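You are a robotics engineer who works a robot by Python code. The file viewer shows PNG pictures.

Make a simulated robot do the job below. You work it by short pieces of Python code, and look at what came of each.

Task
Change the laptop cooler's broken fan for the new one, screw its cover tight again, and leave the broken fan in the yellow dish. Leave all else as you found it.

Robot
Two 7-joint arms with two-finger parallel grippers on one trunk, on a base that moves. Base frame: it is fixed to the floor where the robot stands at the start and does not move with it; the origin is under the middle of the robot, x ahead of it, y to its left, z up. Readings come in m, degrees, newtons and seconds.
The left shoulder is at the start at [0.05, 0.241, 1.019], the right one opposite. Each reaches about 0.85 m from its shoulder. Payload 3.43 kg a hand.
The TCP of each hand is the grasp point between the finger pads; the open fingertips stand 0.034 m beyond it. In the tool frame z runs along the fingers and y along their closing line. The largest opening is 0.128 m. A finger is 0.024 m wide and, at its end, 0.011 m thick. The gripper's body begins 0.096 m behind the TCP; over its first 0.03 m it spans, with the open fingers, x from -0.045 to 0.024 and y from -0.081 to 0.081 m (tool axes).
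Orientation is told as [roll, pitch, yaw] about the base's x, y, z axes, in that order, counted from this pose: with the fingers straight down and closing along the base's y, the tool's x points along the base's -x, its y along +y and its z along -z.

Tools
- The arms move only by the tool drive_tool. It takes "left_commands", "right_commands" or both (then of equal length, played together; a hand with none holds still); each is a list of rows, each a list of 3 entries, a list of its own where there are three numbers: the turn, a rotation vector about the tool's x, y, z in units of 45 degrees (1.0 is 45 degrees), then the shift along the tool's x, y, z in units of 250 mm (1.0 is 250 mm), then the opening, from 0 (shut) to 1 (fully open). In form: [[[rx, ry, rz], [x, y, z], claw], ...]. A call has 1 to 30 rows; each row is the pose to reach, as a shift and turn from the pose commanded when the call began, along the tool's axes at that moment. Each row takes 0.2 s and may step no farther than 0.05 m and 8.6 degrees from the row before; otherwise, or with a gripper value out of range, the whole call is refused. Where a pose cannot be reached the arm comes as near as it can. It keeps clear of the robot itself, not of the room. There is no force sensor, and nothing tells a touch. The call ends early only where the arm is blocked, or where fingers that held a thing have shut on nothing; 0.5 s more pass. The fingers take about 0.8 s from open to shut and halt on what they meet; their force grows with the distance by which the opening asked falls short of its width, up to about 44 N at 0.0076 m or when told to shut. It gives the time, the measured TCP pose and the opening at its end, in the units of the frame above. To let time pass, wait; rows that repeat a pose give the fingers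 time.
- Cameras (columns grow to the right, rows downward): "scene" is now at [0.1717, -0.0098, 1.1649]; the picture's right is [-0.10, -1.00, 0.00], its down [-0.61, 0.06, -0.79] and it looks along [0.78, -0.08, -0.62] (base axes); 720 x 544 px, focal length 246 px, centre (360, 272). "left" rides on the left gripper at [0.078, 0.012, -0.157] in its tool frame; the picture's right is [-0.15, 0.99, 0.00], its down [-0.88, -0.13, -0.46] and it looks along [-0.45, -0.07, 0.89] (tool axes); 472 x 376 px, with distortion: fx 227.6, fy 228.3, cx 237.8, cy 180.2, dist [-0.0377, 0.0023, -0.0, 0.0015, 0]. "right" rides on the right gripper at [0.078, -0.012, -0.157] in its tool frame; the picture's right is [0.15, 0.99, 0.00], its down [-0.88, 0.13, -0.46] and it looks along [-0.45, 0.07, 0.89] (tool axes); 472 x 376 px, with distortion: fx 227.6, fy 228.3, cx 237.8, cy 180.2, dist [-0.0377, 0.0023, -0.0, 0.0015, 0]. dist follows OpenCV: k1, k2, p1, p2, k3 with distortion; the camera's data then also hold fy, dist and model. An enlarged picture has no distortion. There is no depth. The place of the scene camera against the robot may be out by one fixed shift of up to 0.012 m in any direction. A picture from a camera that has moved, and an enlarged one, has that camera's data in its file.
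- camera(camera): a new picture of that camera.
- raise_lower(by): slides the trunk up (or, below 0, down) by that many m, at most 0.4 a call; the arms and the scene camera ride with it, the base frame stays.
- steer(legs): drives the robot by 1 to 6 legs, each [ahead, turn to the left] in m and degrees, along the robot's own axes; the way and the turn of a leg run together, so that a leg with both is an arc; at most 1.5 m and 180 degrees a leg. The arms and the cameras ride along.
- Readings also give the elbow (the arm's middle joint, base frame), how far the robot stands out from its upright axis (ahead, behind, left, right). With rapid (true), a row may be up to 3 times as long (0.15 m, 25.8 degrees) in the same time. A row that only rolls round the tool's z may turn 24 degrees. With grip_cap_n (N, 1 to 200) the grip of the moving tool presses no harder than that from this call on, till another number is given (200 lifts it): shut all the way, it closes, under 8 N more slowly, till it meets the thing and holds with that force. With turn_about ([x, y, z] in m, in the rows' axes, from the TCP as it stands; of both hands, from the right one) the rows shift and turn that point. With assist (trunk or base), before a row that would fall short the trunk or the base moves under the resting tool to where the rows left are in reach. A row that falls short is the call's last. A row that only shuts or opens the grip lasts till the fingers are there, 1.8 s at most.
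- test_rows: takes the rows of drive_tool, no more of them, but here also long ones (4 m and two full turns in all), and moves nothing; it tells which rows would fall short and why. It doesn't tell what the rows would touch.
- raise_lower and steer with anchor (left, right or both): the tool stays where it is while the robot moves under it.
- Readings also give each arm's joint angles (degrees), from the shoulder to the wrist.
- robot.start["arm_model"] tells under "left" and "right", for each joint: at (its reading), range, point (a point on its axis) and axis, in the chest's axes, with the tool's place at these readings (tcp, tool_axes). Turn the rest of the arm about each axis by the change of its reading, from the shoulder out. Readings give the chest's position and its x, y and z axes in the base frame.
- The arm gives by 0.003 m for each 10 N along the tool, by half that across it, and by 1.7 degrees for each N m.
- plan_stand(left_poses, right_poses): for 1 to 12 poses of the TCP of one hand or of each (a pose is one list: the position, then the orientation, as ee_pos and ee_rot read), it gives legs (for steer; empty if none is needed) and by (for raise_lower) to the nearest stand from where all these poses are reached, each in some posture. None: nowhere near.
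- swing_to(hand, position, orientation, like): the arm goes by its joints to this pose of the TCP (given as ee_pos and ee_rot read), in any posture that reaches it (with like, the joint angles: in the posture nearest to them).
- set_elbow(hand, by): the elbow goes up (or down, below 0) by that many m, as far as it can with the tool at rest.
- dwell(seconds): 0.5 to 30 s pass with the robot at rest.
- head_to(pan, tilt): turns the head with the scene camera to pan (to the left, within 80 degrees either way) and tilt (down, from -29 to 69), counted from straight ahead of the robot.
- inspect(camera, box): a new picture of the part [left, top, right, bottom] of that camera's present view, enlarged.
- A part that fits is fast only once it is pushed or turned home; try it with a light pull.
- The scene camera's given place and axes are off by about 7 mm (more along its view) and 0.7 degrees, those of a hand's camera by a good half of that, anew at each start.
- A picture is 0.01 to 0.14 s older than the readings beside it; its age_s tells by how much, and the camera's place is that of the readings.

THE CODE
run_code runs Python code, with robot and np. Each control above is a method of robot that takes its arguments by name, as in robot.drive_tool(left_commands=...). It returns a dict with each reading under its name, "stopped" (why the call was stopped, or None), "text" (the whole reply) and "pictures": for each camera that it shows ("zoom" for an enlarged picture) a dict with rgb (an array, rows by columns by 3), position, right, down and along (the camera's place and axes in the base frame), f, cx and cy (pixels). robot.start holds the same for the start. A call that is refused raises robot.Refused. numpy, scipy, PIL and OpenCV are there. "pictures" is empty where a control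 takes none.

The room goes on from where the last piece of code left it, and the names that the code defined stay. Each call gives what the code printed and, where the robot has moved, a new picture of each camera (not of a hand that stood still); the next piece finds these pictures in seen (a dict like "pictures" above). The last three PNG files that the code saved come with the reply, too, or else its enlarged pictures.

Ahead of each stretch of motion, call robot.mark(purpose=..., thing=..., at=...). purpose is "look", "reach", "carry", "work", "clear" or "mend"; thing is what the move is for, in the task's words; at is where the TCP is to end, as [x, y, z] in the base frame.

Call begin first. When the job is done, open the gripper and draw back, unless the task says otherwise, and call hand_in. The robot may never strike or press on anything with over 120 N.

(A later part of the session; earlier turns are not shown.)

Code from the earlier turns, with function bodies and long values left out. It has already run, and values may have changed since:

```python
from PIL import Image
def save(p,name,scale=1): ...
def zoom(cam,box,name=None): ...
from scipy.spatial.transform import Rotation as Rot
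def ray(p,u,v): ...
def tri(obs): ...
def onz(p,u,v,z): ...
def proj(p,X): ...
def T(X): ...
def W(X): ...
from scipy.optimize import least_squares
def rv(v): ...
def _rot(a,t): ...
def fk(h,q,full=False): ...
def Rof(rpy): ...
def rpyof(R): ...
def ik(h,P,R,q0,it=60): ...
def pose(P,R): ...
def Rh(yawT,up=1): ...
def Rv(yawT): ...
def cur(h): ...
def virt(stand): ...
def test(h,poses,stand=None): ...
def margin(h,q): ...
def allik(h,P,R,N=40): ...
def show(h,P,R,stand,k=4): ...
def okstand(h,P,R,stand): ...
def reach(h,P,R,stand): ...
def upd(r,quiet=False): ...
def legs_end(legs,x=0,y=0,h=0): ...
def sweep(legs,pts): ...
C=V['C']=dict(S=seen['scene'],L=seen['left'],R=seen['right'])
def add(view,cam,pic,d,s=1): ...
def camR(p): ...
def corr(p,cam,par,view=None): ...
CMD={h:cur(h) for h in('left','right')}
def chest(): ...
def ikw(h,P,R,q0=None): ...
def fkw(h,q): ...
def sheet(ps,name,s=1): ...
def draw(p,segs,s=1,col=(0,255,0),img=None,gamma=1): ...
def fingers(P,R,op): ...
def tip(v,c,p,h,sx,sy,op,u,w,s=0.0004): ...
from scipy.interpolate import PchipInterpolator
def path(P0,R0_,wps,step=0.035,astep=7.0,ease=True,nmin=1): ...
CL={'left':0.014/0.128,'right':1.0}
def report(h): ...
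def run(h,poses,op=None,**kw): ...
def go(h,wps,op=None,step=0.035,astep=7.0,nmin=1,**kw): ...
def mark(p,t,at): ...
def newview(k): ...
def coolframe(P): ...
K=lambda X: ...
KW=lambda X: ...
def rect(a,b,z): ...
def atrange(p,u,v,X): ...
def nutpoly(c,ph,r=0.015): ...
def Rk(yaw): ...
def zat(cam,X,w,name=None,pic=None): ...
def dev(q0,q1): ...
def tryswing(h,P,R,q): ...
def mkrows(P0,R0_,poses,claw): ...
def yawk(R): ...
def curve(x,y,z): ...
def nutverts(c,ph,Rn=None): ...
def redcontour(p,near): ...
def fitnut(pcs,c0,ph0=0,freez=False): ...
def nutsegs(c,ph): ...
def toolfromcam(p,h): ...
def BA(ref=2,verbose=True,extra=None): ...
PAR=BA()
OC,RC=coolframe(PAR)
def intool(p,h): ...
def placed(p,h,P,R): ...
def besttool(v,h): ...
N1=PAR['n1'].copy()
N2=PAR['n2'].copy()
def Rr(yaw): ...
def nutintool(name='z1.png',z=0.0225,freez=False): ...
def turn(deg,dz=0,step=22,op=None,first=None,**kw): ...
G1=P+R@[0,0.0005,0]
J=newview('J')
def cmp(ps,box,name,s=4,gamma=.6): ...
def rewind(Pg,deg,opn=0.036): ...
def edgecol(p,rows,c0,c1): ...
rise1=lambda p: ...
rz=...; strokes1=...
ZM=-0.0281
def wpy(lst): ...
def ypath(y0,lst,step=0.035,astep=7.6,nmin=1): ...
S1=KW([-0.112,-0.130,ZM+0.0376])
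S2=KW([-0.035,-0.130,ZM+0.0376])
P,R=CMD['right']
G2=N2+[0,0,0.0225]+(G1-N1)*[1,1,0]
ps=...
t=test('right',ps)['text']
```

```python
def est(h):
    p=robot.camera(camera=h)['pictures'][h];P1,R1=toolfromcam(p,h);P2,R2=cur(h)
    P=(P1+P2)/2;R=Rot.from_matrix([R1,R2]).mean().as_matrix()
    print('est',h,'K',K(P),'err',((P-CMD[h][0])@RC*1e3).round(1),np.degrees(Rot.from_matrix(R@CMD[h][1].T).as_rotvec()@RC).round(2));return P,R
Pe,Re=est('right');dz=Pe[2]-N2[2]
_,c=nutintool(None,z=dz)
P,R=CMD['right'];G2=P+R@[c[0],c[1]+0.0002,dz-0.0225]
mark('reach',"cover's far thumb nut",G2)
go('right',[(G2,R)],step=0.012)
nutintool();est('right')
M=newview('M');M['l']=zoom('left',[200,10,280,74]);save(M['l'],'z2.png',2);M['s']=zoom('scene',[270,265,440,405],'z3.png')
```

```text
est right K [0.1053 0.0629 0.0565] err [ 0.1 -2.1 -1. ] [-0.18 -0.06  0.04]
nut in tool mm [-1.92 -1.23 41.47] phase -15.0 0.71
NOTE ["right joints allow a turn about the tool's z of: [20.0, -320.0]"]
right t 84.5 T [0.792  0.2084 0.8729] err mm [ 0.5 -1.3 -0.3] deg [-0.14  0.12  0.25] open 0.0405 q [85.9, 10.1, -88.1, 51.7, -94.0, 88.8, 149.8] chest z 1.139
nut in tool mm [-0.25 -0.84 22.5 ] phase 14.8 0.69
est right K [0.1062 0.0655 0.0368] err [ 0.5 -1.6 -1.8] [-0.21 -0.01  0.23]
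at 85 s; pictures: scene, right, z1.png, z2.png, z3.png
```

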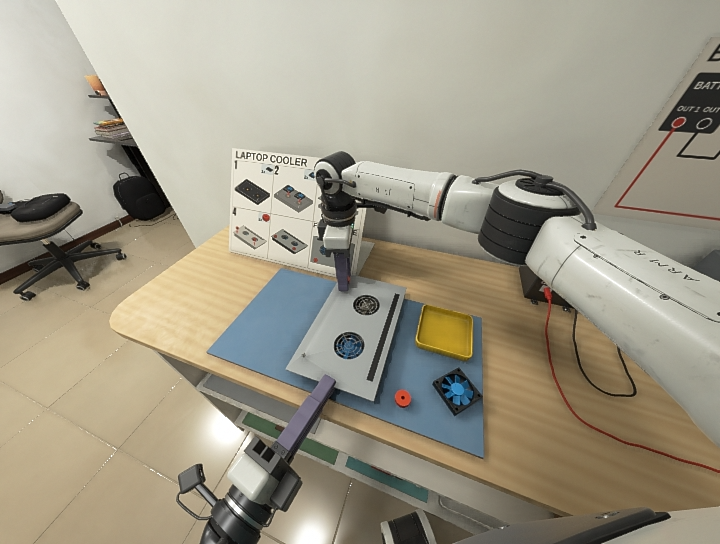

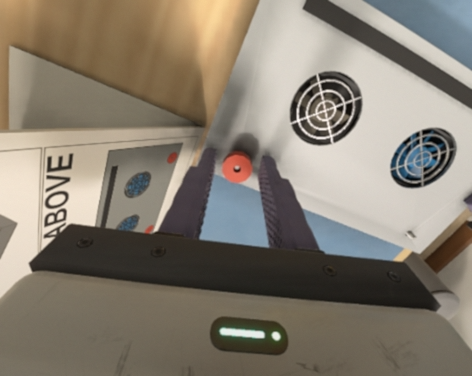

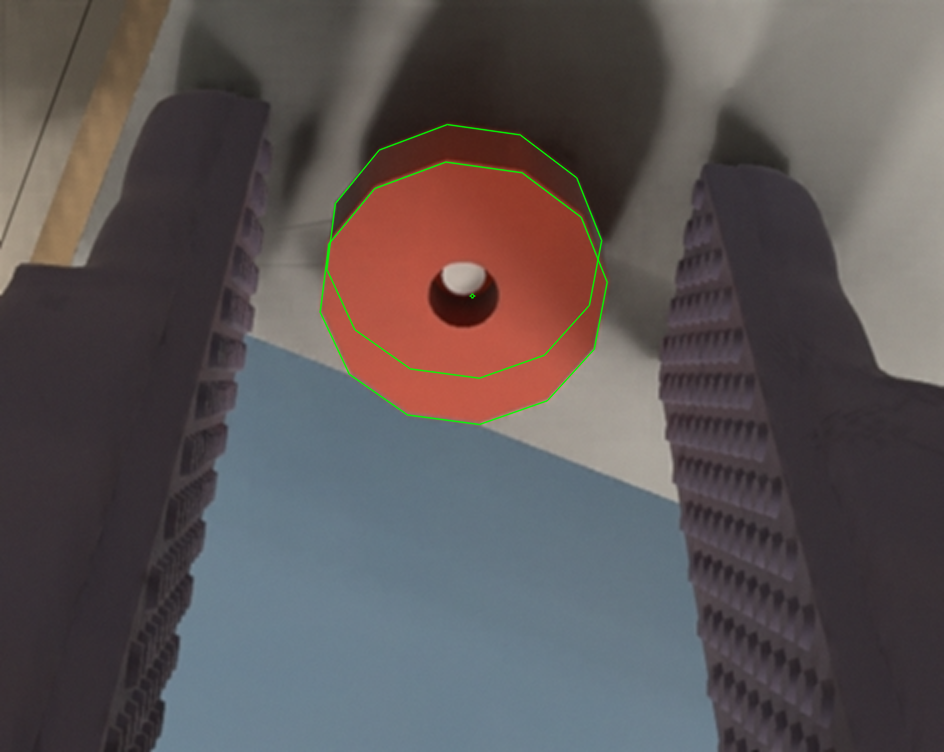

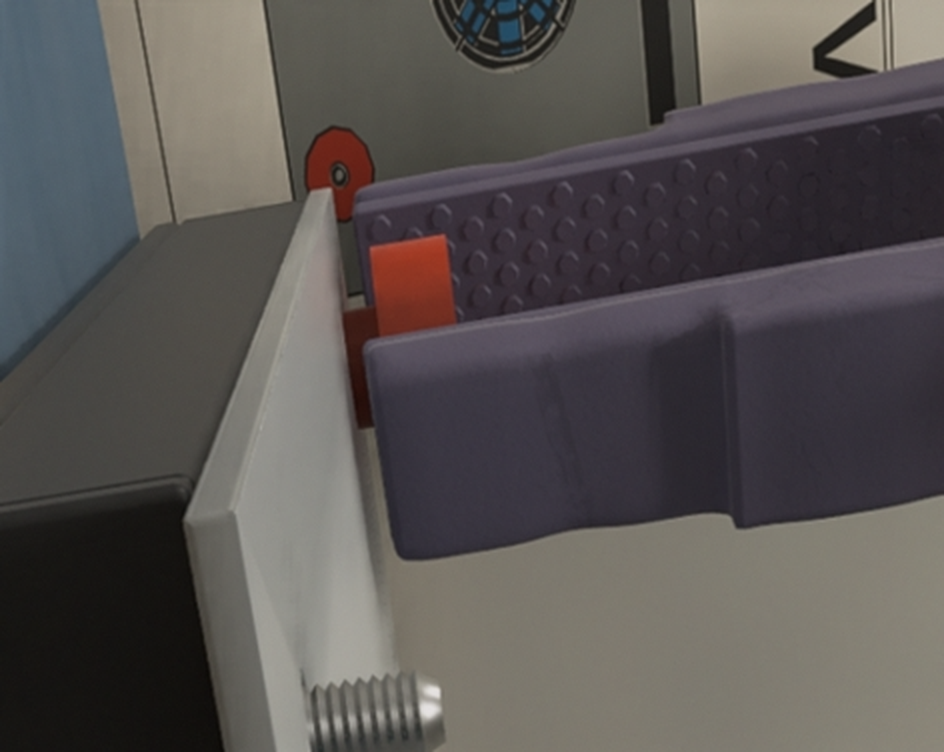

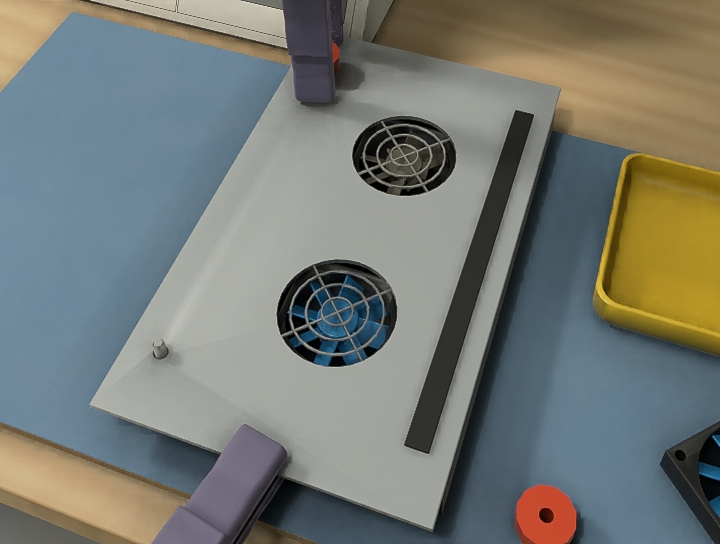

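```python
P,R=CMD['right'];G2=P+R@[0,-0.0006,0]
mark('work',"cover's far thumb nut",G2)
run('right',[(G2,R)],0)
turn(320,0.001,first=[8,14]);pics=[zoom('left',[200,10,280,74])];nutintool(None)
for k in range(1,4):
    rewind(G2+[0,0,0.001*k],-330);turn(330,0.001,first=[10]);pics.append(zoom('left',[200,10,280,74]));nutintool(None)
sheet(pics,'z2.png',1.4);nutintool();report('left')
```

```text
NOTE ["right joints allow a turn about the tool's z of: [20.0, -320.0]"]
right t 85.3 T [0.7919 0.2075 0.8712] err mm [-0.2 -2.4 -2. ] deg [0.25 0.22 0.25] open 0.0249 q [85.8, 10.6, -87.9, 52.0, -93.9, 88.5, 149.7] chest z 1.139
NOTE ["right joints allow a turn about the tool's z of: [340.0, 0.0]"]
right t 89.4 T [0.7915 0.2091 0.8723] err mm [-0.6 -0.7 -1.9] deg [ 0.19  0.45 -0.06] open 0.0241 q [87.1, 10.2, -90.6, 51.5, -91.4, 87.5, -170.2] chest z 1.139
nut in tool mm [ 0.24 -0.26 22.5 ] phase 9.8 0.55
NOTE ["right joints allow a turn about the tool's z of: [10.0, -330.0]"]
right t 94.5 T [0.7922 0.2089 0.8756] err mm [ 0.1 -0.9  1.4] deg [ 0.09  0.09 -0.15] open 0.0256 q [86.6, 10.2, -89.1, 51.6, -92.7, 88.2, 160.0] chest z 1.1394
NOTE ["right joints allow a turn about the tool's z of: [340.0, 0.0]"]
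right t 98.4 T [0.7927 0.2102 0.876 ] err mm [0.6 0.3 0.8] deg [0.2  0.   0.05] open 0.0256 q [87.5, 10.1, -90.9, 51.5, -91.1, 87.4, -170.2] chest z 1.1394
nut in tool mm [ 2.03 -0.11 22.5 ] phase 11.3 0.41
NOTE ["right joints allow a turn about the tool's z of: [10.0, -330.0]"]
right t 102.9 T [0.7915 0.2091 0.8735] err mm [-0.5 -0.7 -1.7] deg [ 0.2   0.   -0.05] open 0.0254 q [86.1, 10.4, -88.2, 52.0, -93.7, 88.5, 160.2] chest z 1.1394
NOTE ["right joints allow a turn about the tool's z of: [340.0, 0.0]"]
right t 106.6 T [0.7911 0.2101 0.8758] err mm [-1.   0.2 -0.4] deg [ 0.29 -0.04  0.05] open 0.0254 q [87.3, 10.3, -90.7, 51.8, -91.4, 87.4, -170.0] chest z 1.1394
nut in tool mm [ 0.73 -0.3  22.5 ] phase 10.1 0.55
NOTE ["right joints allow a turn about the tool's z of: [10.0, -330.0]"]
right t 111.1 T [0.7912 0.2101 0.8759] err mm [-0.9  0.2 -0.3] deg [ 0.19  0.1  -0.15] open 0.0239 q [85.9, 10.2, -87.6, 51.5, -94.0, 88.9, 159.9] chest z 1.1394
NOTE ["right joints allow a turn about the tool's z of: [340.0, 0.0]"]
right t 114.8 T [0.7918 0.2079 0.8761] err mm [-0.3 -1.9 -1.1] deg [ 0.25 -0.13  0.25] open 0.0241 q [87.3, 10.4, -90.5, 52.2, -91.6, 87.6, -169.9] chest z 1.1394
nut in tool mm [ 0.72 -0.32 22.5 ] phase 8.4 0.54
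nut in tool mm [ 0.72 -0.32 22.5 ] phase 8.6 0.54
left t 114.8 T [0.5236 0.1495 0.8341] err mm [-0.1 -0.5 -0.3] deg [-0.09  0.09 -0.1 ] open 0.0023 q [12.3, 45.7, -79.9, 121.1, -86.6, -35.9, 20.1] chest z 1.1394
at 115 s; pictures: scene, right, z2.png, z1.png
```

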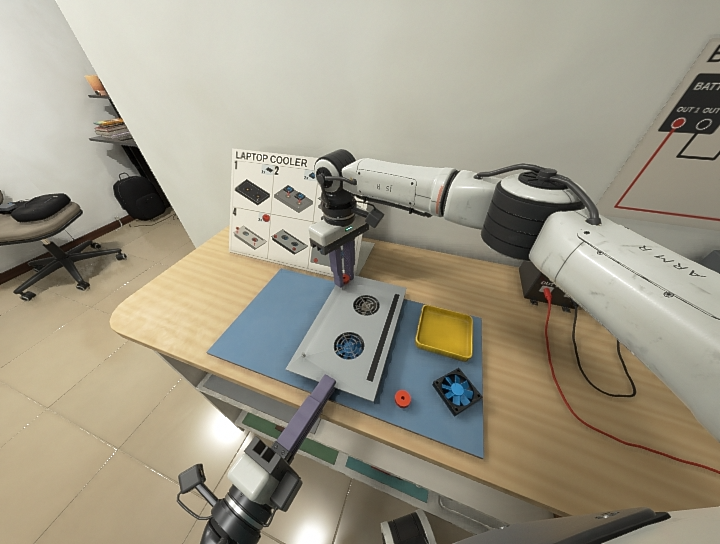

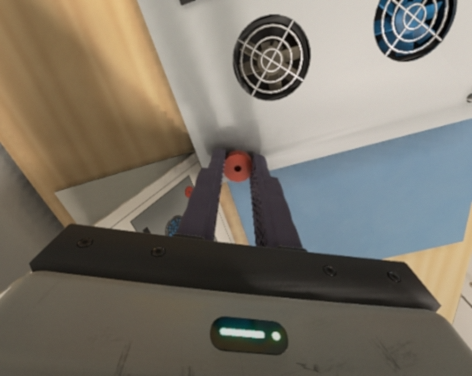

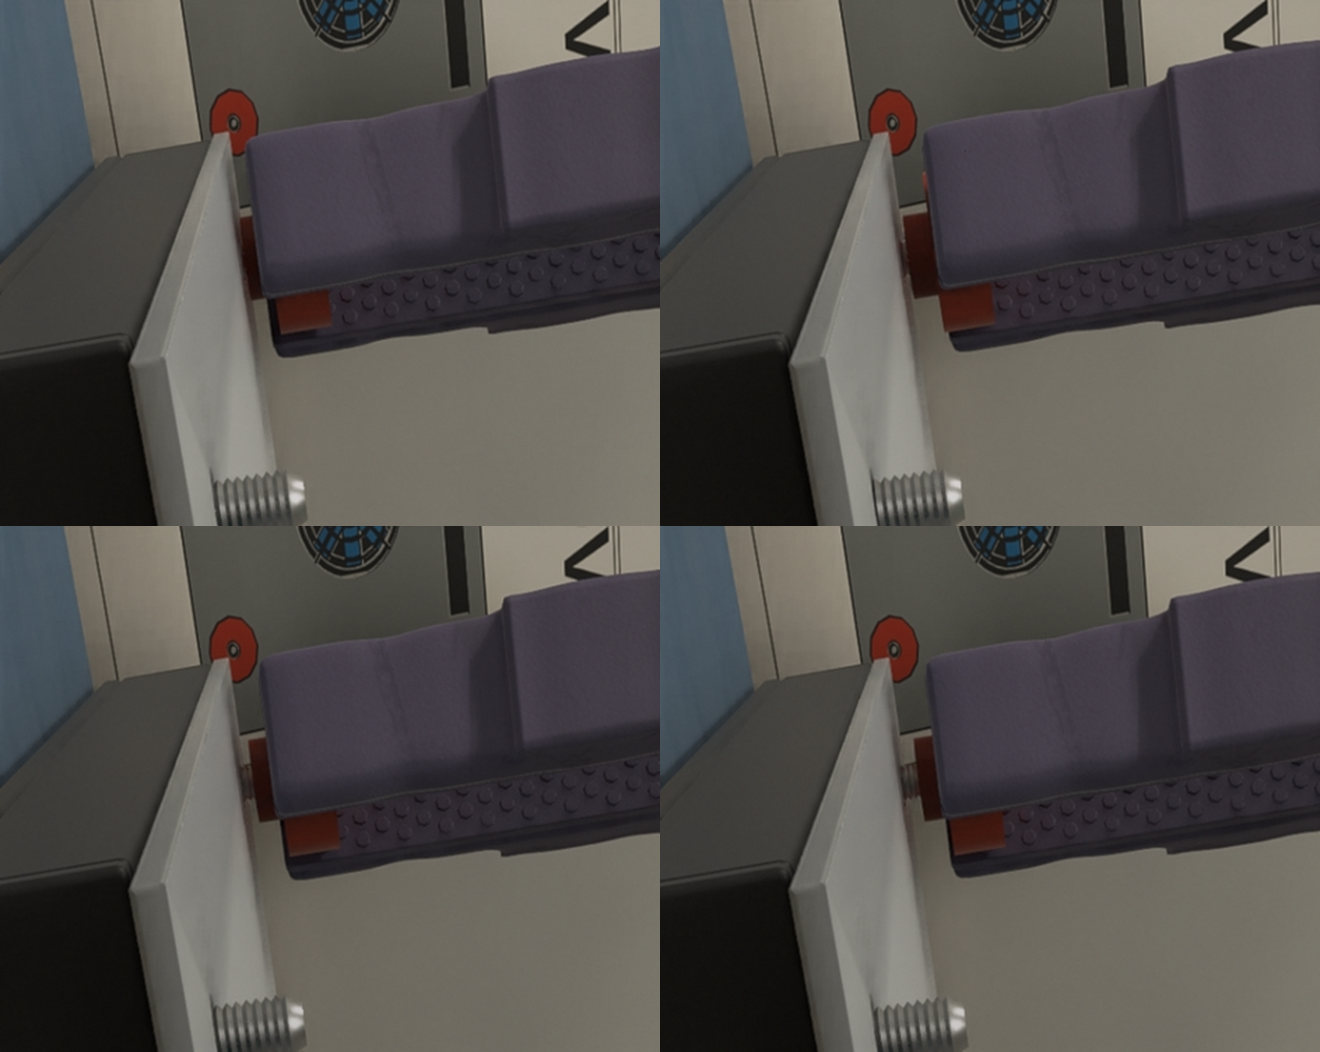

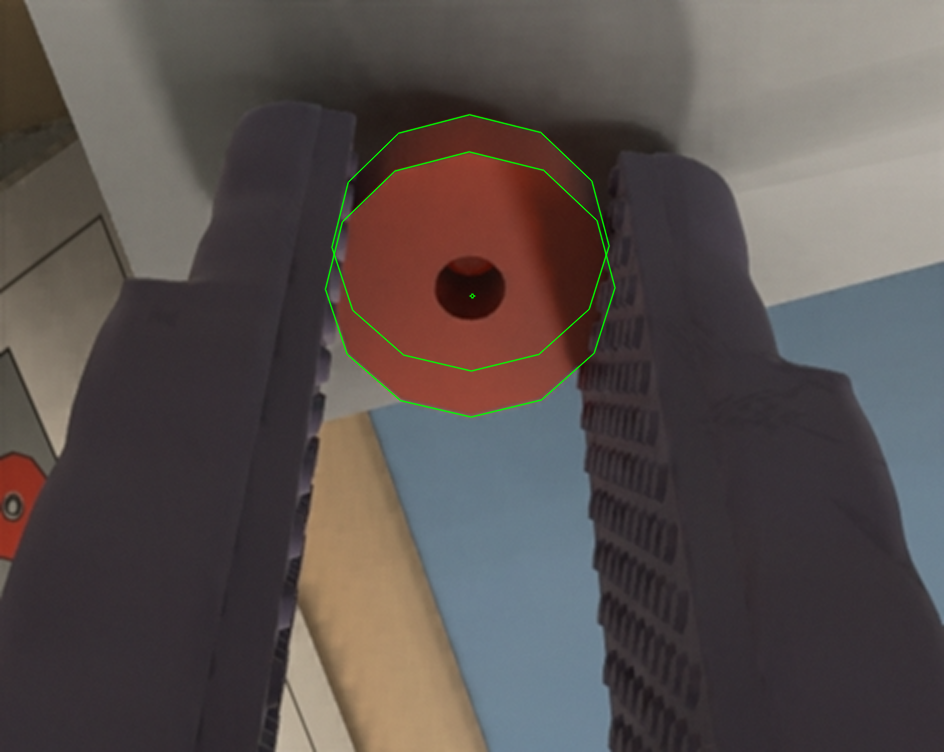

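```python
rewind(G2+[0,0,0.003],-330);nutintool(None);turn(330,0.004,first=[10]);p=zoom('left',[200,10,280,74]);sheet([pics[-1],p],'z2.png',1.4);nutintool(None);est('right')
```

```text
NOTE ["right joints allow a turn about the tool's z of: [10.0, -330.0]"]
right t 119.7 T [0.7919 0.2083 0.8761] err mm [-0.1 -1.5 -0.1] deg [0.09 0.19 0.05] open 0.0256 q [87.4, 10.0, -90.1, 51.1, -91.4, 88.1, 159.7] chest z 1.138
nut in tool mm [ 0.94 -0.26 22.5 ] phase 9.0 0.65
NOTE ["right joints allow a turn about the tool's z of: [340.0, 0.0]"]
right t 123.5 T [0.7917 0.2087 0.8799] err mm [-0.4 -1.2 -0.3] deg [ 0.24  0.09 -0.15] open 0.0256 q [88.0, 10.4, -90.8, 51.9, -90.7, 87.9, -169.9] chest z 1.138
nut in tool mm [ 0.99 -0.3  22.5 ] phase 8.6 0.57
est right K [0.1069 0.0661 0.0448] err [ 0.7 -1.2 -0.8] [ 0.21  0.05 -0.2 ]
at 123 s; pictures: scene, right, z2.png
```

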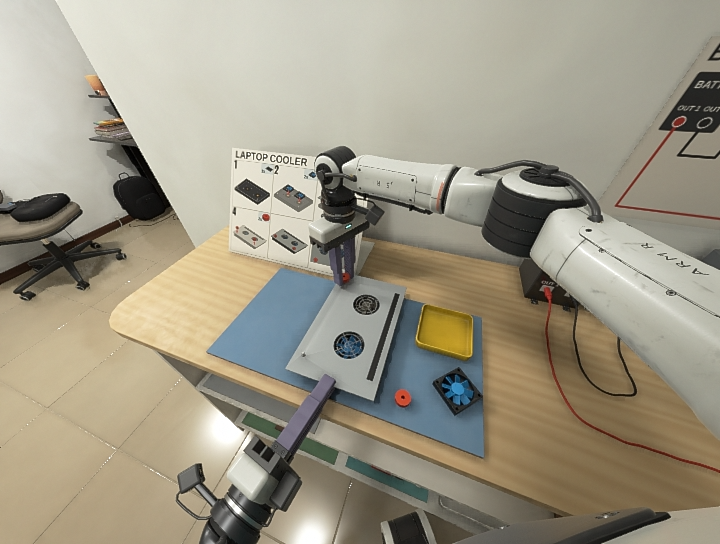

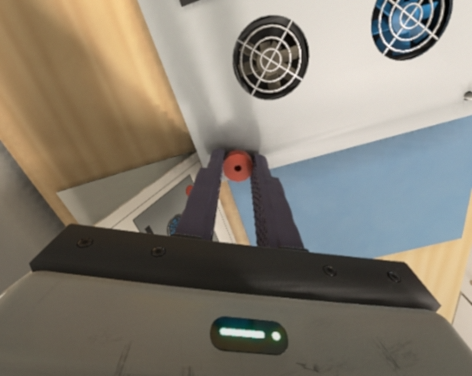

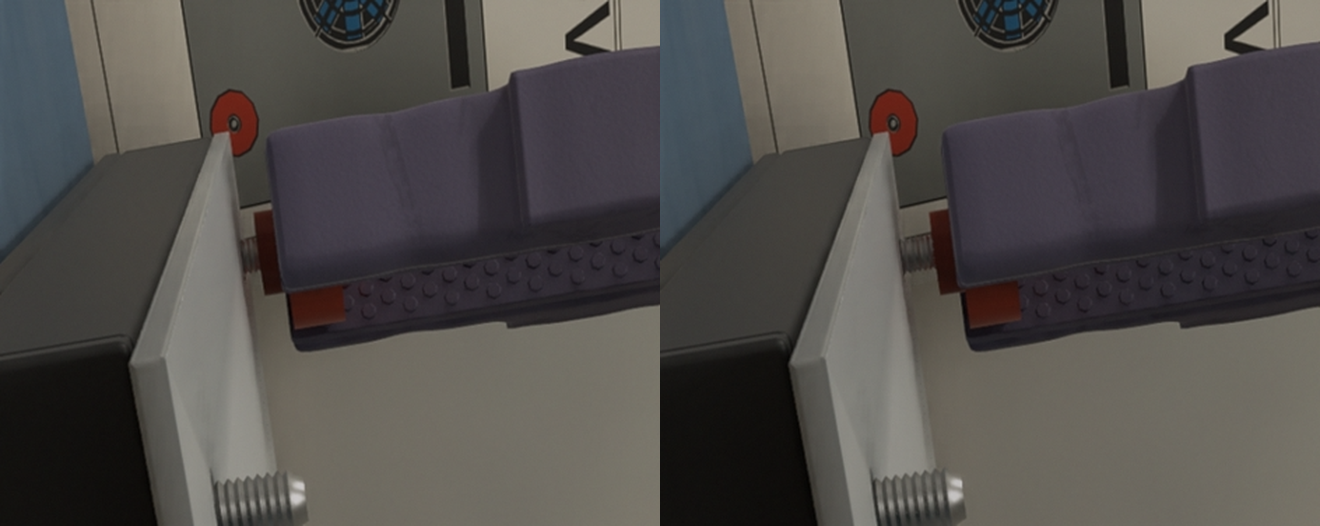

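```python
pc=corr(C['s2'],'s',PAR,'C');pr=corr(C['r2'],'r',PAR,'C')
dish=np.array([K(tri([(pc,*a),(pr,b[0]/2,b[1]/2)])[0]) for a,b in(((176,252),(613,482)),((229,39),(490,709)),((502,85),(236,623)),((477,311),(345,374)))]);print(dish,dish.mean(0))
S2=KW([-0.050,-0.127,ZM+0.0400])
P=CMD['right'][0]
ps=ypath(65,[(P+[0,0,0.014],62),(P+[0,0,0.034]-0.02*RC[:,1]-0.015*RC[:,0],62),(S2+[0,0,0.055]+0.01*RC[:,1]+0.008*RC[:,0],75),(S2+[0,0,0.008],75),(S2,75)],step=[.01,.02,.04,.02,.005])
t=test('right',ps)['text'];print(len(ps),t)
if 'every' in t and dish[:,0].min()>-0.005:
    mark('carry',"cover's far thumb nut",S2);run('right',ps);nutintool(None);est('right')
    mark('clear',"cover's far thumb nut",S2+[0,0,0.07]);run('right',[CMD['right']],0.040);nutintool();est('right')
    M['l2']=zoom('left',[200,15,300,95]);save(M['l2'],'z2.png',2);M['s2']=zoom('scene',[270,265,440,405],'z3.png')
```

```text
[[ 0.0007 -0.1353 -0.0057]
 [ 0.0983 -0.1351 -0.0012]
 [ 0.1024 -0.2355 -0.003 ]
 [ 0.0006 -0.2376 -0.0042]] [ 0.0505 -0.1859 -0.0035]
14 every row is in reach
NOTE ["right joints allow a turn about the tool's z of: [320.0, -30.0]"]
right t 126.6 T [0.6321 0.0167 0.8459] err mm [-1.  -1.1 -0.6] deg [ 0.03  0.15 -0.15] open 0.0256 q [83.5, 47.1, -94.3, 123.9, -98.5, 85.0, -144.0] chest z 1.1387
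nut in tool mm [ 0.85 -0.31 22.5 ] phase 8.6 0.62
est right K [-0.0501 -0.1275  0.0109] err [-0.1 -0.5 -1. ] [ 0.02  0.14 -0.23]
NOTE ["right joints allow a turn about the tool's z of: [320.0, -30.0]"]
right t 127.4 T [0.6321 0.0167 0.8458] err mm [-1.  -1.1 -0.7] deg [ 0.03  0.15 -0.15] open 0.0394 q [83.5, 47.1, -94.3, 123.9, -98.6, 85.0, -144.0] chest z 1.1387
nut in tool mm [ 1.11 -0.37 22.5 ] phase 8.6 0.53
est right K [-0.05   -0.1275  0.0109] err [ 0.  -0.5 -1. ] [ 0.03  0.14 -0.24]
at 127 s; pictures: scene, right, z1.png, z2.png, z3.png
```

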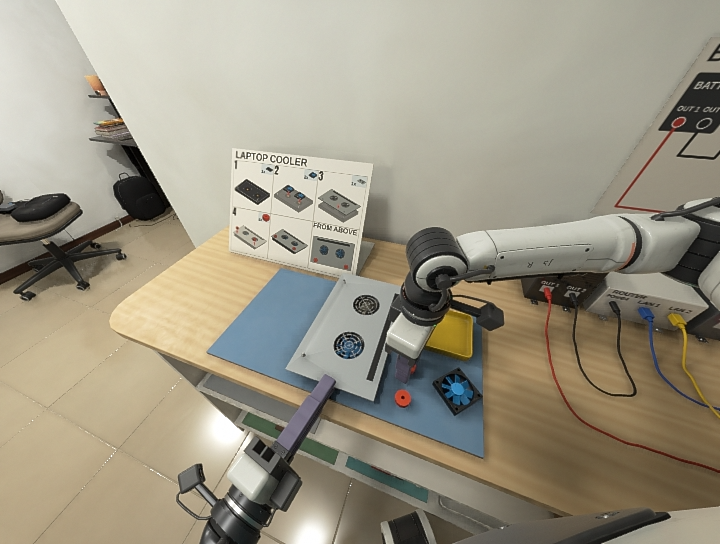

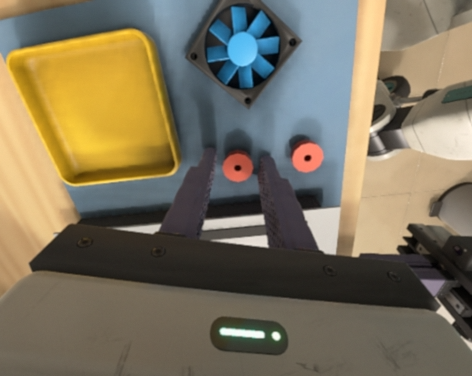

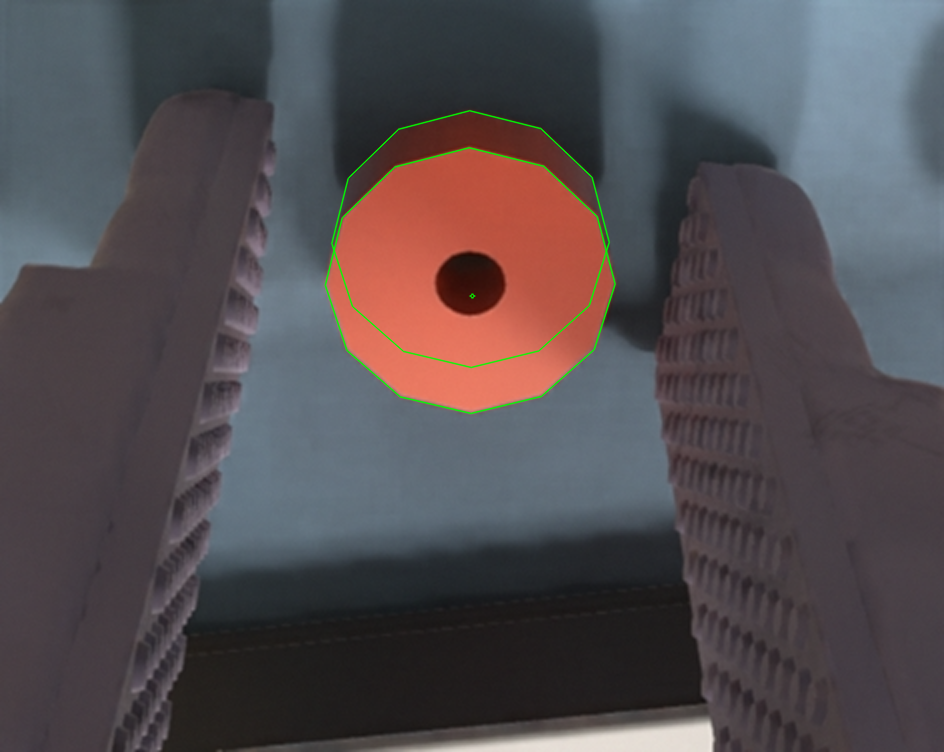

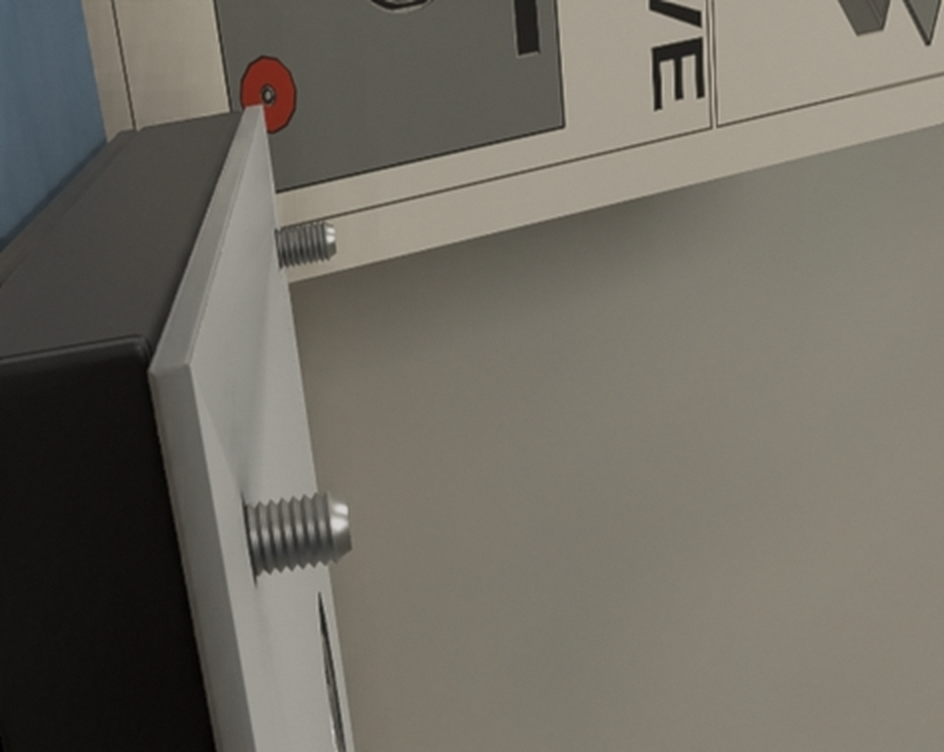

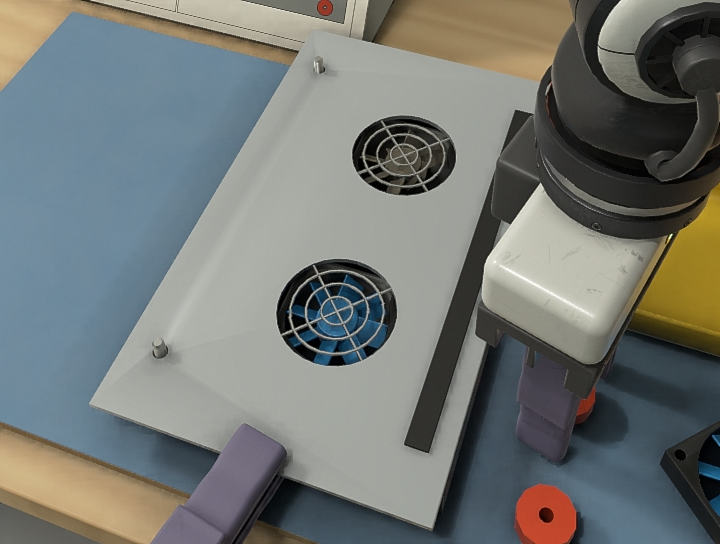

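```python
O=newview('O');O['r']=zoom('right',[170,0,316,116]);O['r2']=zoom('right',[210,110,340,214]);O['s']=M['s2']
O['sa']=zoom('scene',[285,338,325,368]);O['sb']=zoom('scene',[329,269,361,293])
L_HOME=CMD['left'];est('left')
P,R=L_HOME
mark('carry',"laptop cooler's cover",P+[0,0,0.035]+0.19*RC[:,1])
run('left',[(P+[0,0,0.002],R),(P+[0,0,0.005],R)]);est('left')
p=zoom('left',[200,15,300,95]);sheet([M['l2'],p],'z1.png',1.6);zoom('scene',[270,265,440,405],'z2.png');save(O['r'],'z3.png',2)
```

```text
est left K [-0.1618  0.003  -0.0001] err [-0.4 -0.6  0.1] [-0.06  0.05 -0.08]
NOTE ["left joints allow a turn about the tool's z of: [190.0, -150.0]"]
left t 128.1 T [0.5224 0.1496 0.8399] err mm [-1.2 -0.4  0.5] deg [ 0.06  0.37 -0.2 ] open 0.0023 q [12.3, 46.1, -79.5, 122.6, -84.1, -35.5, 17.6] chest z 1.1387
est left K [-0.1627  0.0032  0.0051] err [-1.3 -0.4  0.3] [ 0.06  0.38 -0.19]
at 128 s; pictures: scene, left, z1.png, z2.png, z3.png
```

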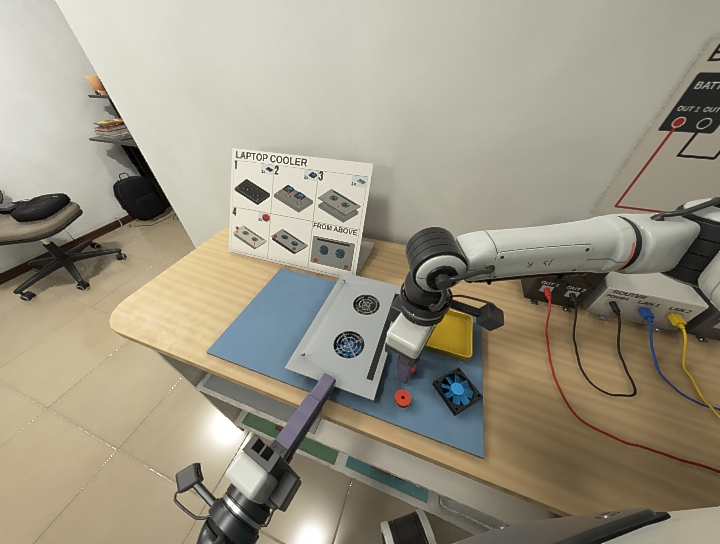

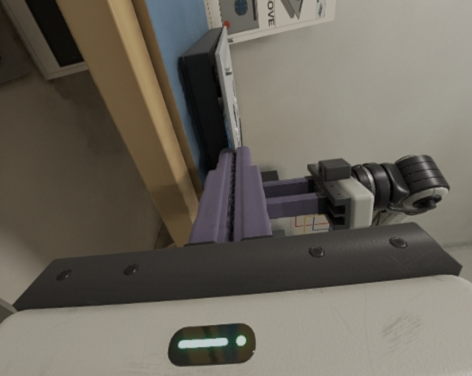

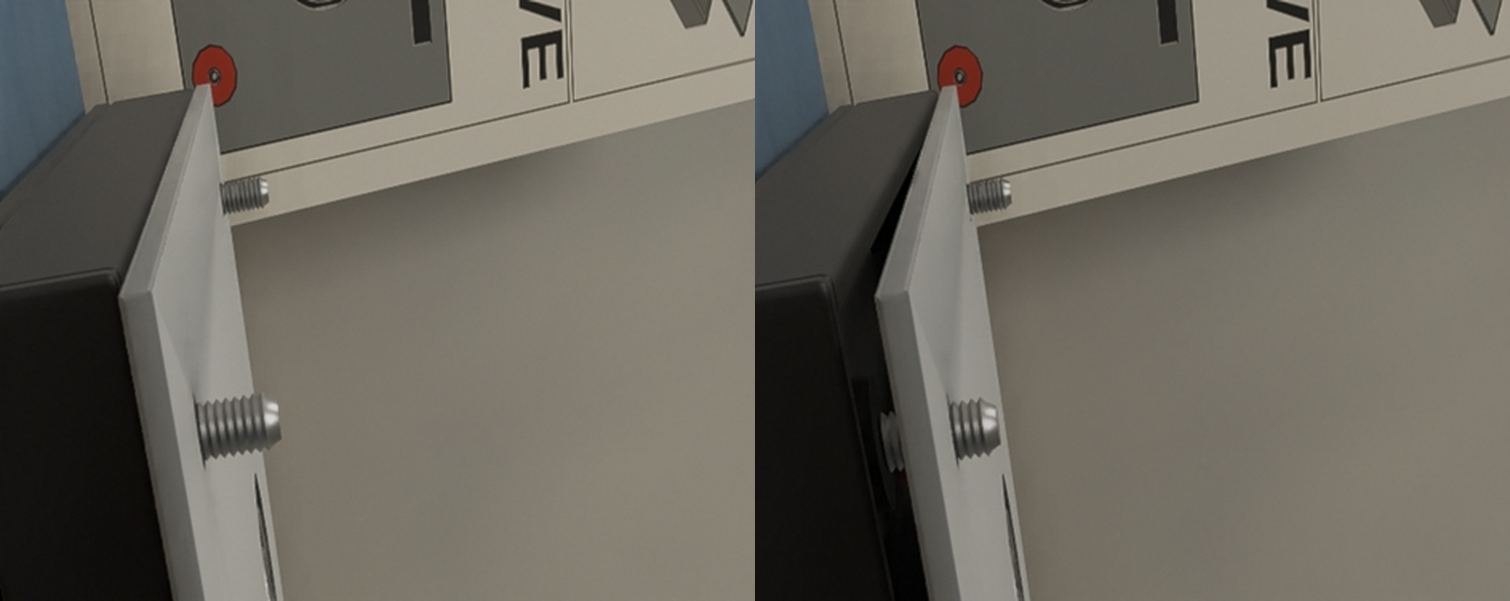

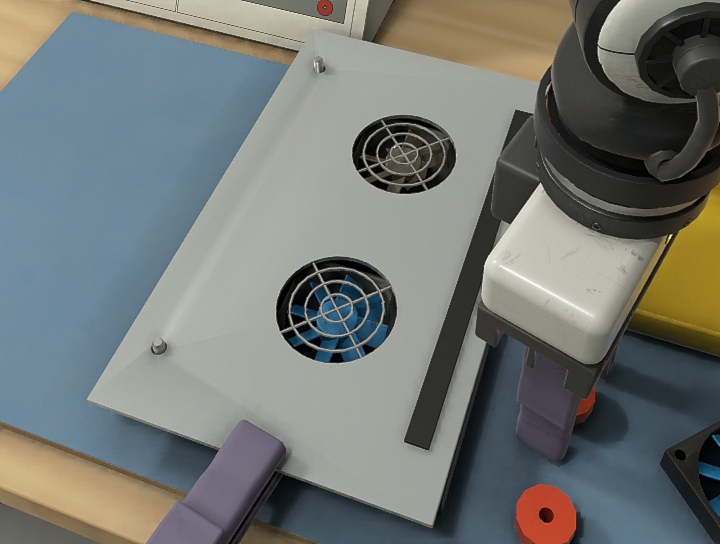

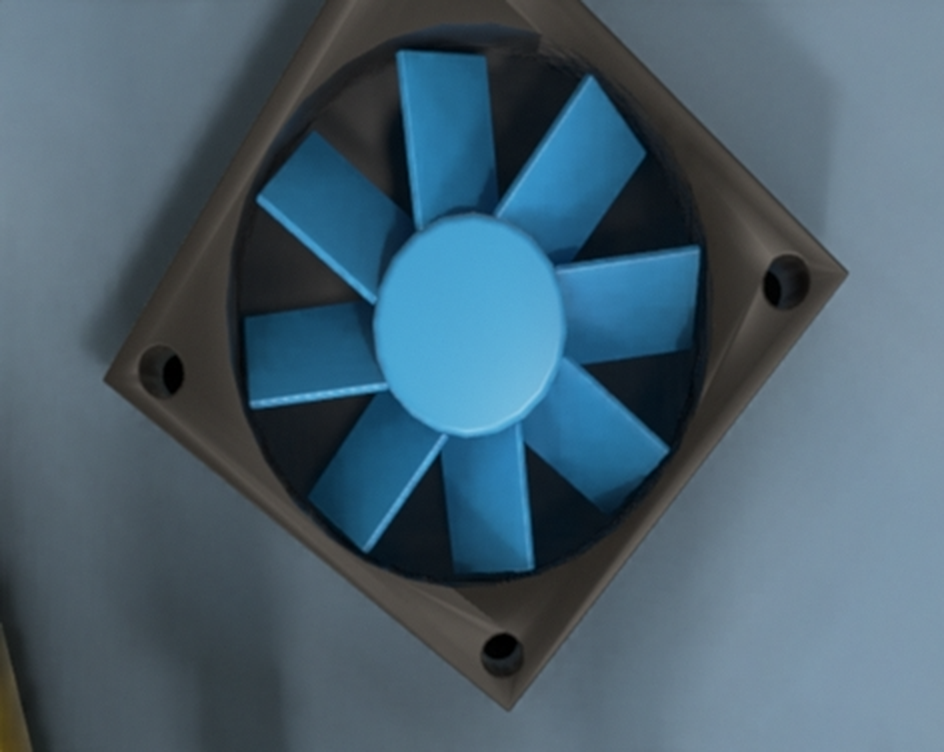

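```python
PIV=np.array([0,0,0.028])
def Lpose(dk=(0,0,0),pitch=0,roll=0,yaw=0):
    """cover pose relative to its seat: shift in cooler axes, nose-up pitch, roll, yaw about the pinch"""
    P,R=L_HOME;piv=P+R@PIV;Q=RC@rv([0,0,np.radians(yaw)])@rv(np.radians([roll,-pitch,0]))@RC.T
    return piv+RC@np.array(dk,float)-Q@R@PIV,Q@R
run('left',[Lpose((0,0,0.0055),0.8),Lpose((0,0,0.006),1.6)]);est('left')
p2=zoom('left',[200,15,300,95]);sheet([p,p2],'z1.png',1.6);zoom('scene',[270,265,440,405],'z2.png')
```

```text
NOTE ["left joints allow a turn about the tool's z of: [190.0, -150.0]"]
left t 128.7 T [0.5229 0.1503 0.84  ] err mm [-0.8  0.3  0.4] deg [ 0.06  0.75 -0.3 ] open 0.0023 q [12.3, 45.9, -79.7, 121.7, -87.3, -36.1, 20.3] chest z 1.1387
est left K [-0.1617  0.0032  0.0051] err [-0.3 -0.4  0.1] [ 0.05  0.72 -0.25]
at 129 s; pictures: scene, z1.png, z2.png
```

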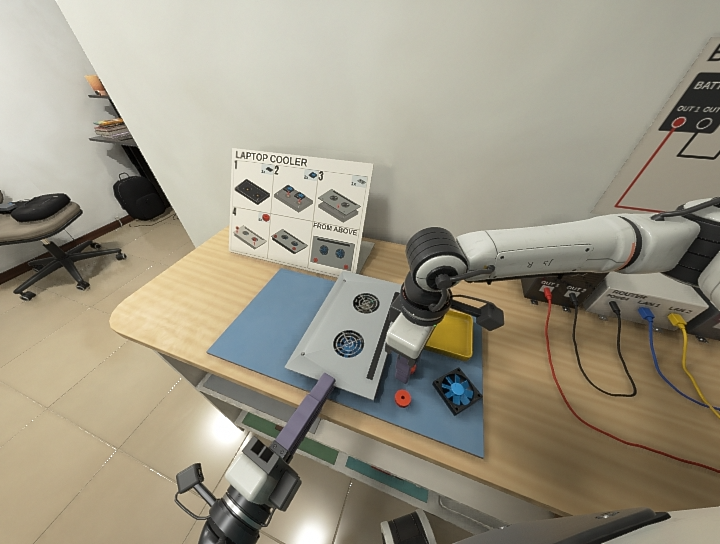

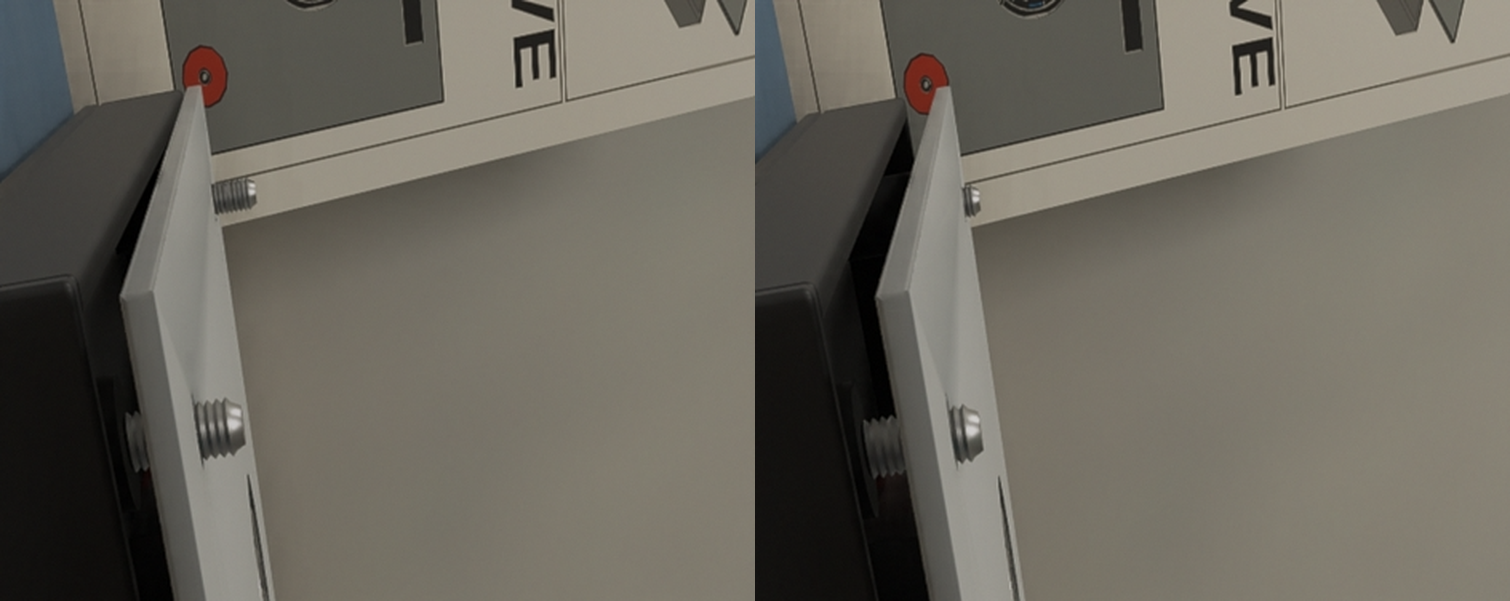

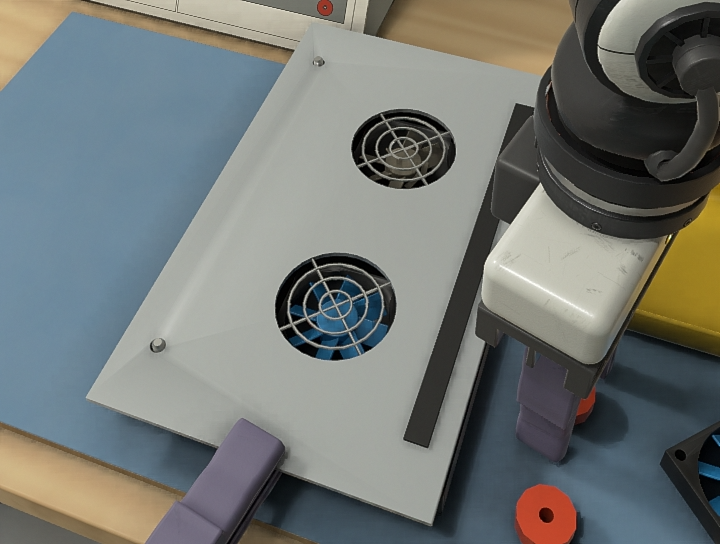

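```python
REF=dict(sa=zoom('scene',[285,338,325,368]),sb=zoom('scene',[329,269,361,293]),l=p2,s=zoom('scene',[270,265,440,405]))
def run2(pl,pr,opr=None):
    n=max(len(pl),len(pr));pl=pl+[pl[-1]]*(n-len(pl));opr=[CL['right']*.128]*len(pr) if opr is None else list(opr)
    opr=opr+[opr[-1]]*(n-len(pr));pr=pr+[pr[-1]]*(n-len(pr))
    kw=dict(left_commands=mkrows(*CMD['left'],pl,CL['left']),right_commands=mkrows(*CMD['right'],pr,[o/.128 for o in opr]))
    t=robot.test_rows(**kw)['text'];print(n,t)
    assert 'every' in t
    r=upd(robot.drive_tool(**kw),True);CMD['left']=pl[-1];CMD['right']=pr[-1];CL['right']=opr[-1]/.128
    print(r['stopped'],[l for l in r['text'].split('\n') if l.split(':')[0] not in robot.start]);report('left');report('right')
L_ASIDE=Lpose((-0.02,0.18,0.03),1.6)
pl=[Lpose((0,0,z),1.6) for z in(0.009,0.014,0.020)]
pl+=path(*pl[-1],[Lpose((-0.001,0.015,0.029),1.6),L_ASIDE],step=0.022)
P=CMD['right'][0]
pr=ypath(75,[(P+[0,0,0.025],76),(P+[0,0,0.065]+0.02*RC[:,0],90)],step=[.01,.01])
run2(pl,pr,[0.04]*3+list(np.linspace(0.045,0.076,len(pr)-3)))
Pv_=newview('P');Pv_['s']=zoom('scene',[270,265,440,405],'z1.png');Pv_['s2']=zat('scene',KW([0.055,-0.008,-0.008]),70,'z2.png')
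```

```text
13 every row is in reach
None ["left joints allow a turn about the tool's z of: [280.0, -100.0]", "right joints allow a turn about the tool's z of: [330.0, 0.0]"]
left t 131.6 T [0.5058 0.3316 0.8637] err mm [-0.4  1.3  0.1] deg [0.13 0.13 0.19] open 0.0023 q [24.0, 70.3, -76.5, 116.1, -112.4, -35.4, 70.3] chest z 1.1405
right t 131.6 T [0.6531 0.0167 0.9104] err mm [ 0.  -0.8 -1.1] deg [ 0.3   0.2  -0.25] open 0.0754 q [90.8, 48.8, -89.5, 122.0, -88.8, 90.5, -163.1] chest z 1.1405
at 132 s; pictures: scene, right, left, z1.png, z2.png
```

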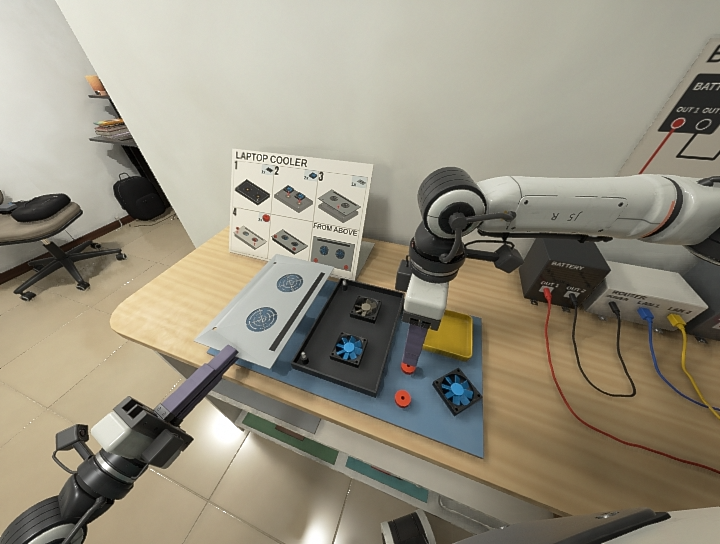

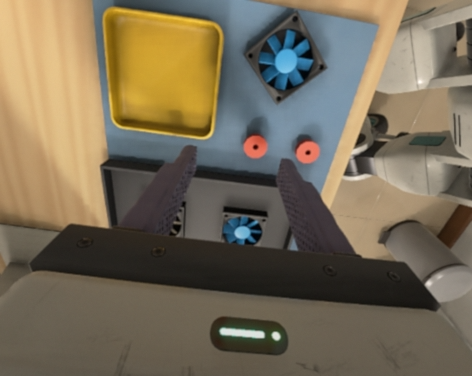

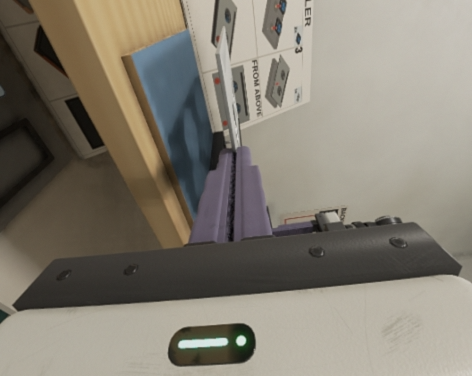

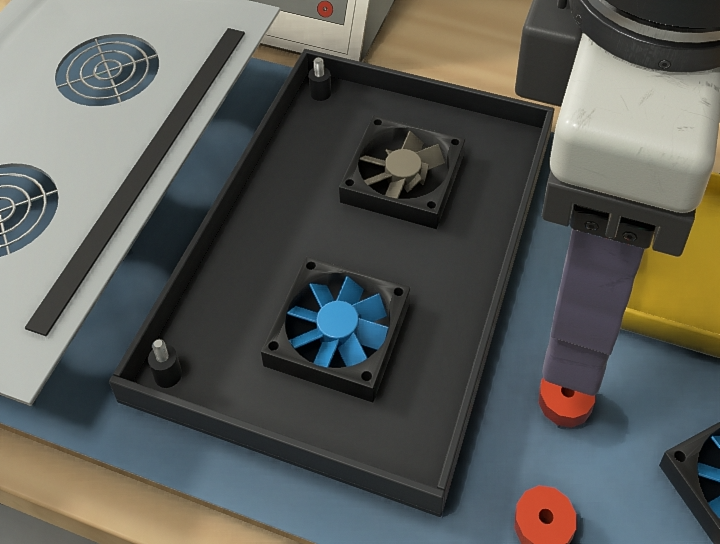

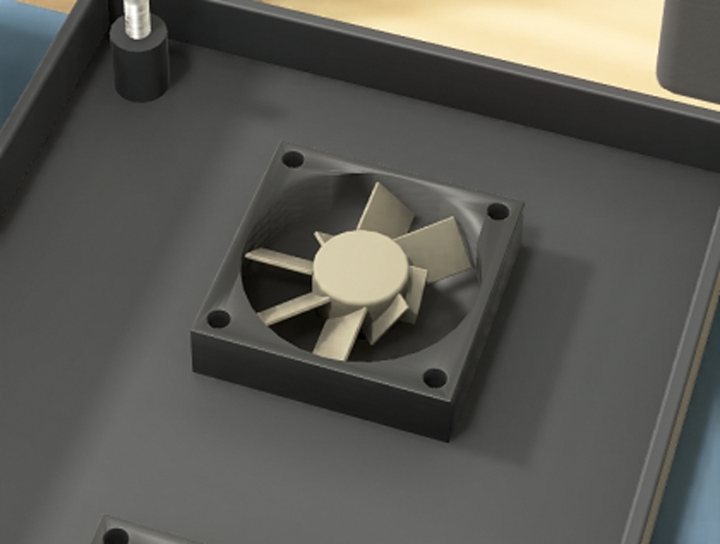

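```python
Pv_['r']=zoom('right',[225,5,350,105]);Pv_['r2']=zoom('right',[235,110,335,190]);Pv_['l']=zoom('left',[170,25,290,121])
Pv_['sa']=zoom('scene',[285,338,325,368]);Pv_['sb']=zoom('scene',[329,269,361,293])
def sq(c,yaw,a=0.025,z=0):
    return c+np.array([[a,a,z],[a,-a,z],[-a,-a,z],[-a,a,z]])@(RC@rv([0,0,np.radians(yaw)])).T
def fitsq(obs,c0,yaw0=0,freez=True,a=0.025):
    def res(x):
        c=c0+np.r_[x[:2],x[2] if freez else 0]*1e-3;out=[]
        for p,uvs in obs:
            pr=proj(p,sq(c,x[3],a))
            for uv in uvs: d=pr-uv;out+=list(d[np.argmin((d**2).sum(1))])
        return out+[x[2]*1e-4]
    s=least_squares(res,[0,0,0,yaw0]);return c0+np.r_[s.x[:2],s.x[2] if freez else 0]*1e-3,s.x[3],np.abs(s.fun).max()
ps2=corr(Pv_['s2'],'s',PAR)
FC,fy,e=fitsq([(ps2,[(293,159),(498,211),(218,318),(435,377)])],KW([0.055,-0.008,-0.006]));print(K(FC),fy,e)
FC,fy,e=fitsq([(ps2,[(293,159),(498,211),(218,318),(435,377)])],KW([0.055,-0.008,-0.005]),freez=False);print(K(FC),fy,e)
print(K(atrange(ps2,449,441,sq(FC,fy,0.03)[2])),K(atrange(ps2,451,402,sq(FC,fy,0.03)[2])))
OFF2=RC@[0,0.001,0.001]
GF=FC+[0,0,0.034-0.012]+OFF2
ps=ypath(90,[(GF+[0,0,0.055]-0.01*RC[:,0]-0.012*RC[:,1],15),(GF+[0,0,0.028],0)],step=[.03,.015])
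t=test('right',ps)['text'];print(len(ps),t)
if 'every' in t:
    mark('reach',"broken fan",GF);run('right',ps);est('right')
    Q_=newview('Q');Q_['r']=zoom('right',[168,105,308,217]);Image.fromarray(draw(Q_['r'],[],2.5,gamma=.6)).save('z1.png')
    Q_['s']=zat('scene',KW([0.055,-0.008,-0.008]),70,'z2.png')
```

```text
[ 0.0574 -0.0074 -0.008 ] 0.09688366208700405 0.5166140126381151
[ 0.0551 -0.0081 -0.005 ] 0.09642658335157951 1.2647850972928438
[ 0.0251 -0.0382 -0.0188] [ 0.0251 -0.0382 -0.0049]
12 every row is in reach
NOTE ["right joints allow a turn about the tool's z of: [260.0, -80.0]"]
right t 134.4 T [0.7408 0.1347 0.8795] err mm [ 0.9 -1.5 -1.1] deg [-0.2  -0.1  -0.05] open 0.0754 q [88.7, 27.8, -92.0, 85.1, -91.0, 87.7, -89.1] chest z 1.1391
est right K [ 0.0554 -0.0082  0.0456] err [ 0.3 -1.  -0.4] [-0.22 -0.07 -0.06]
at 134 s; pictures: scene, right, z1.png, z2.png
```

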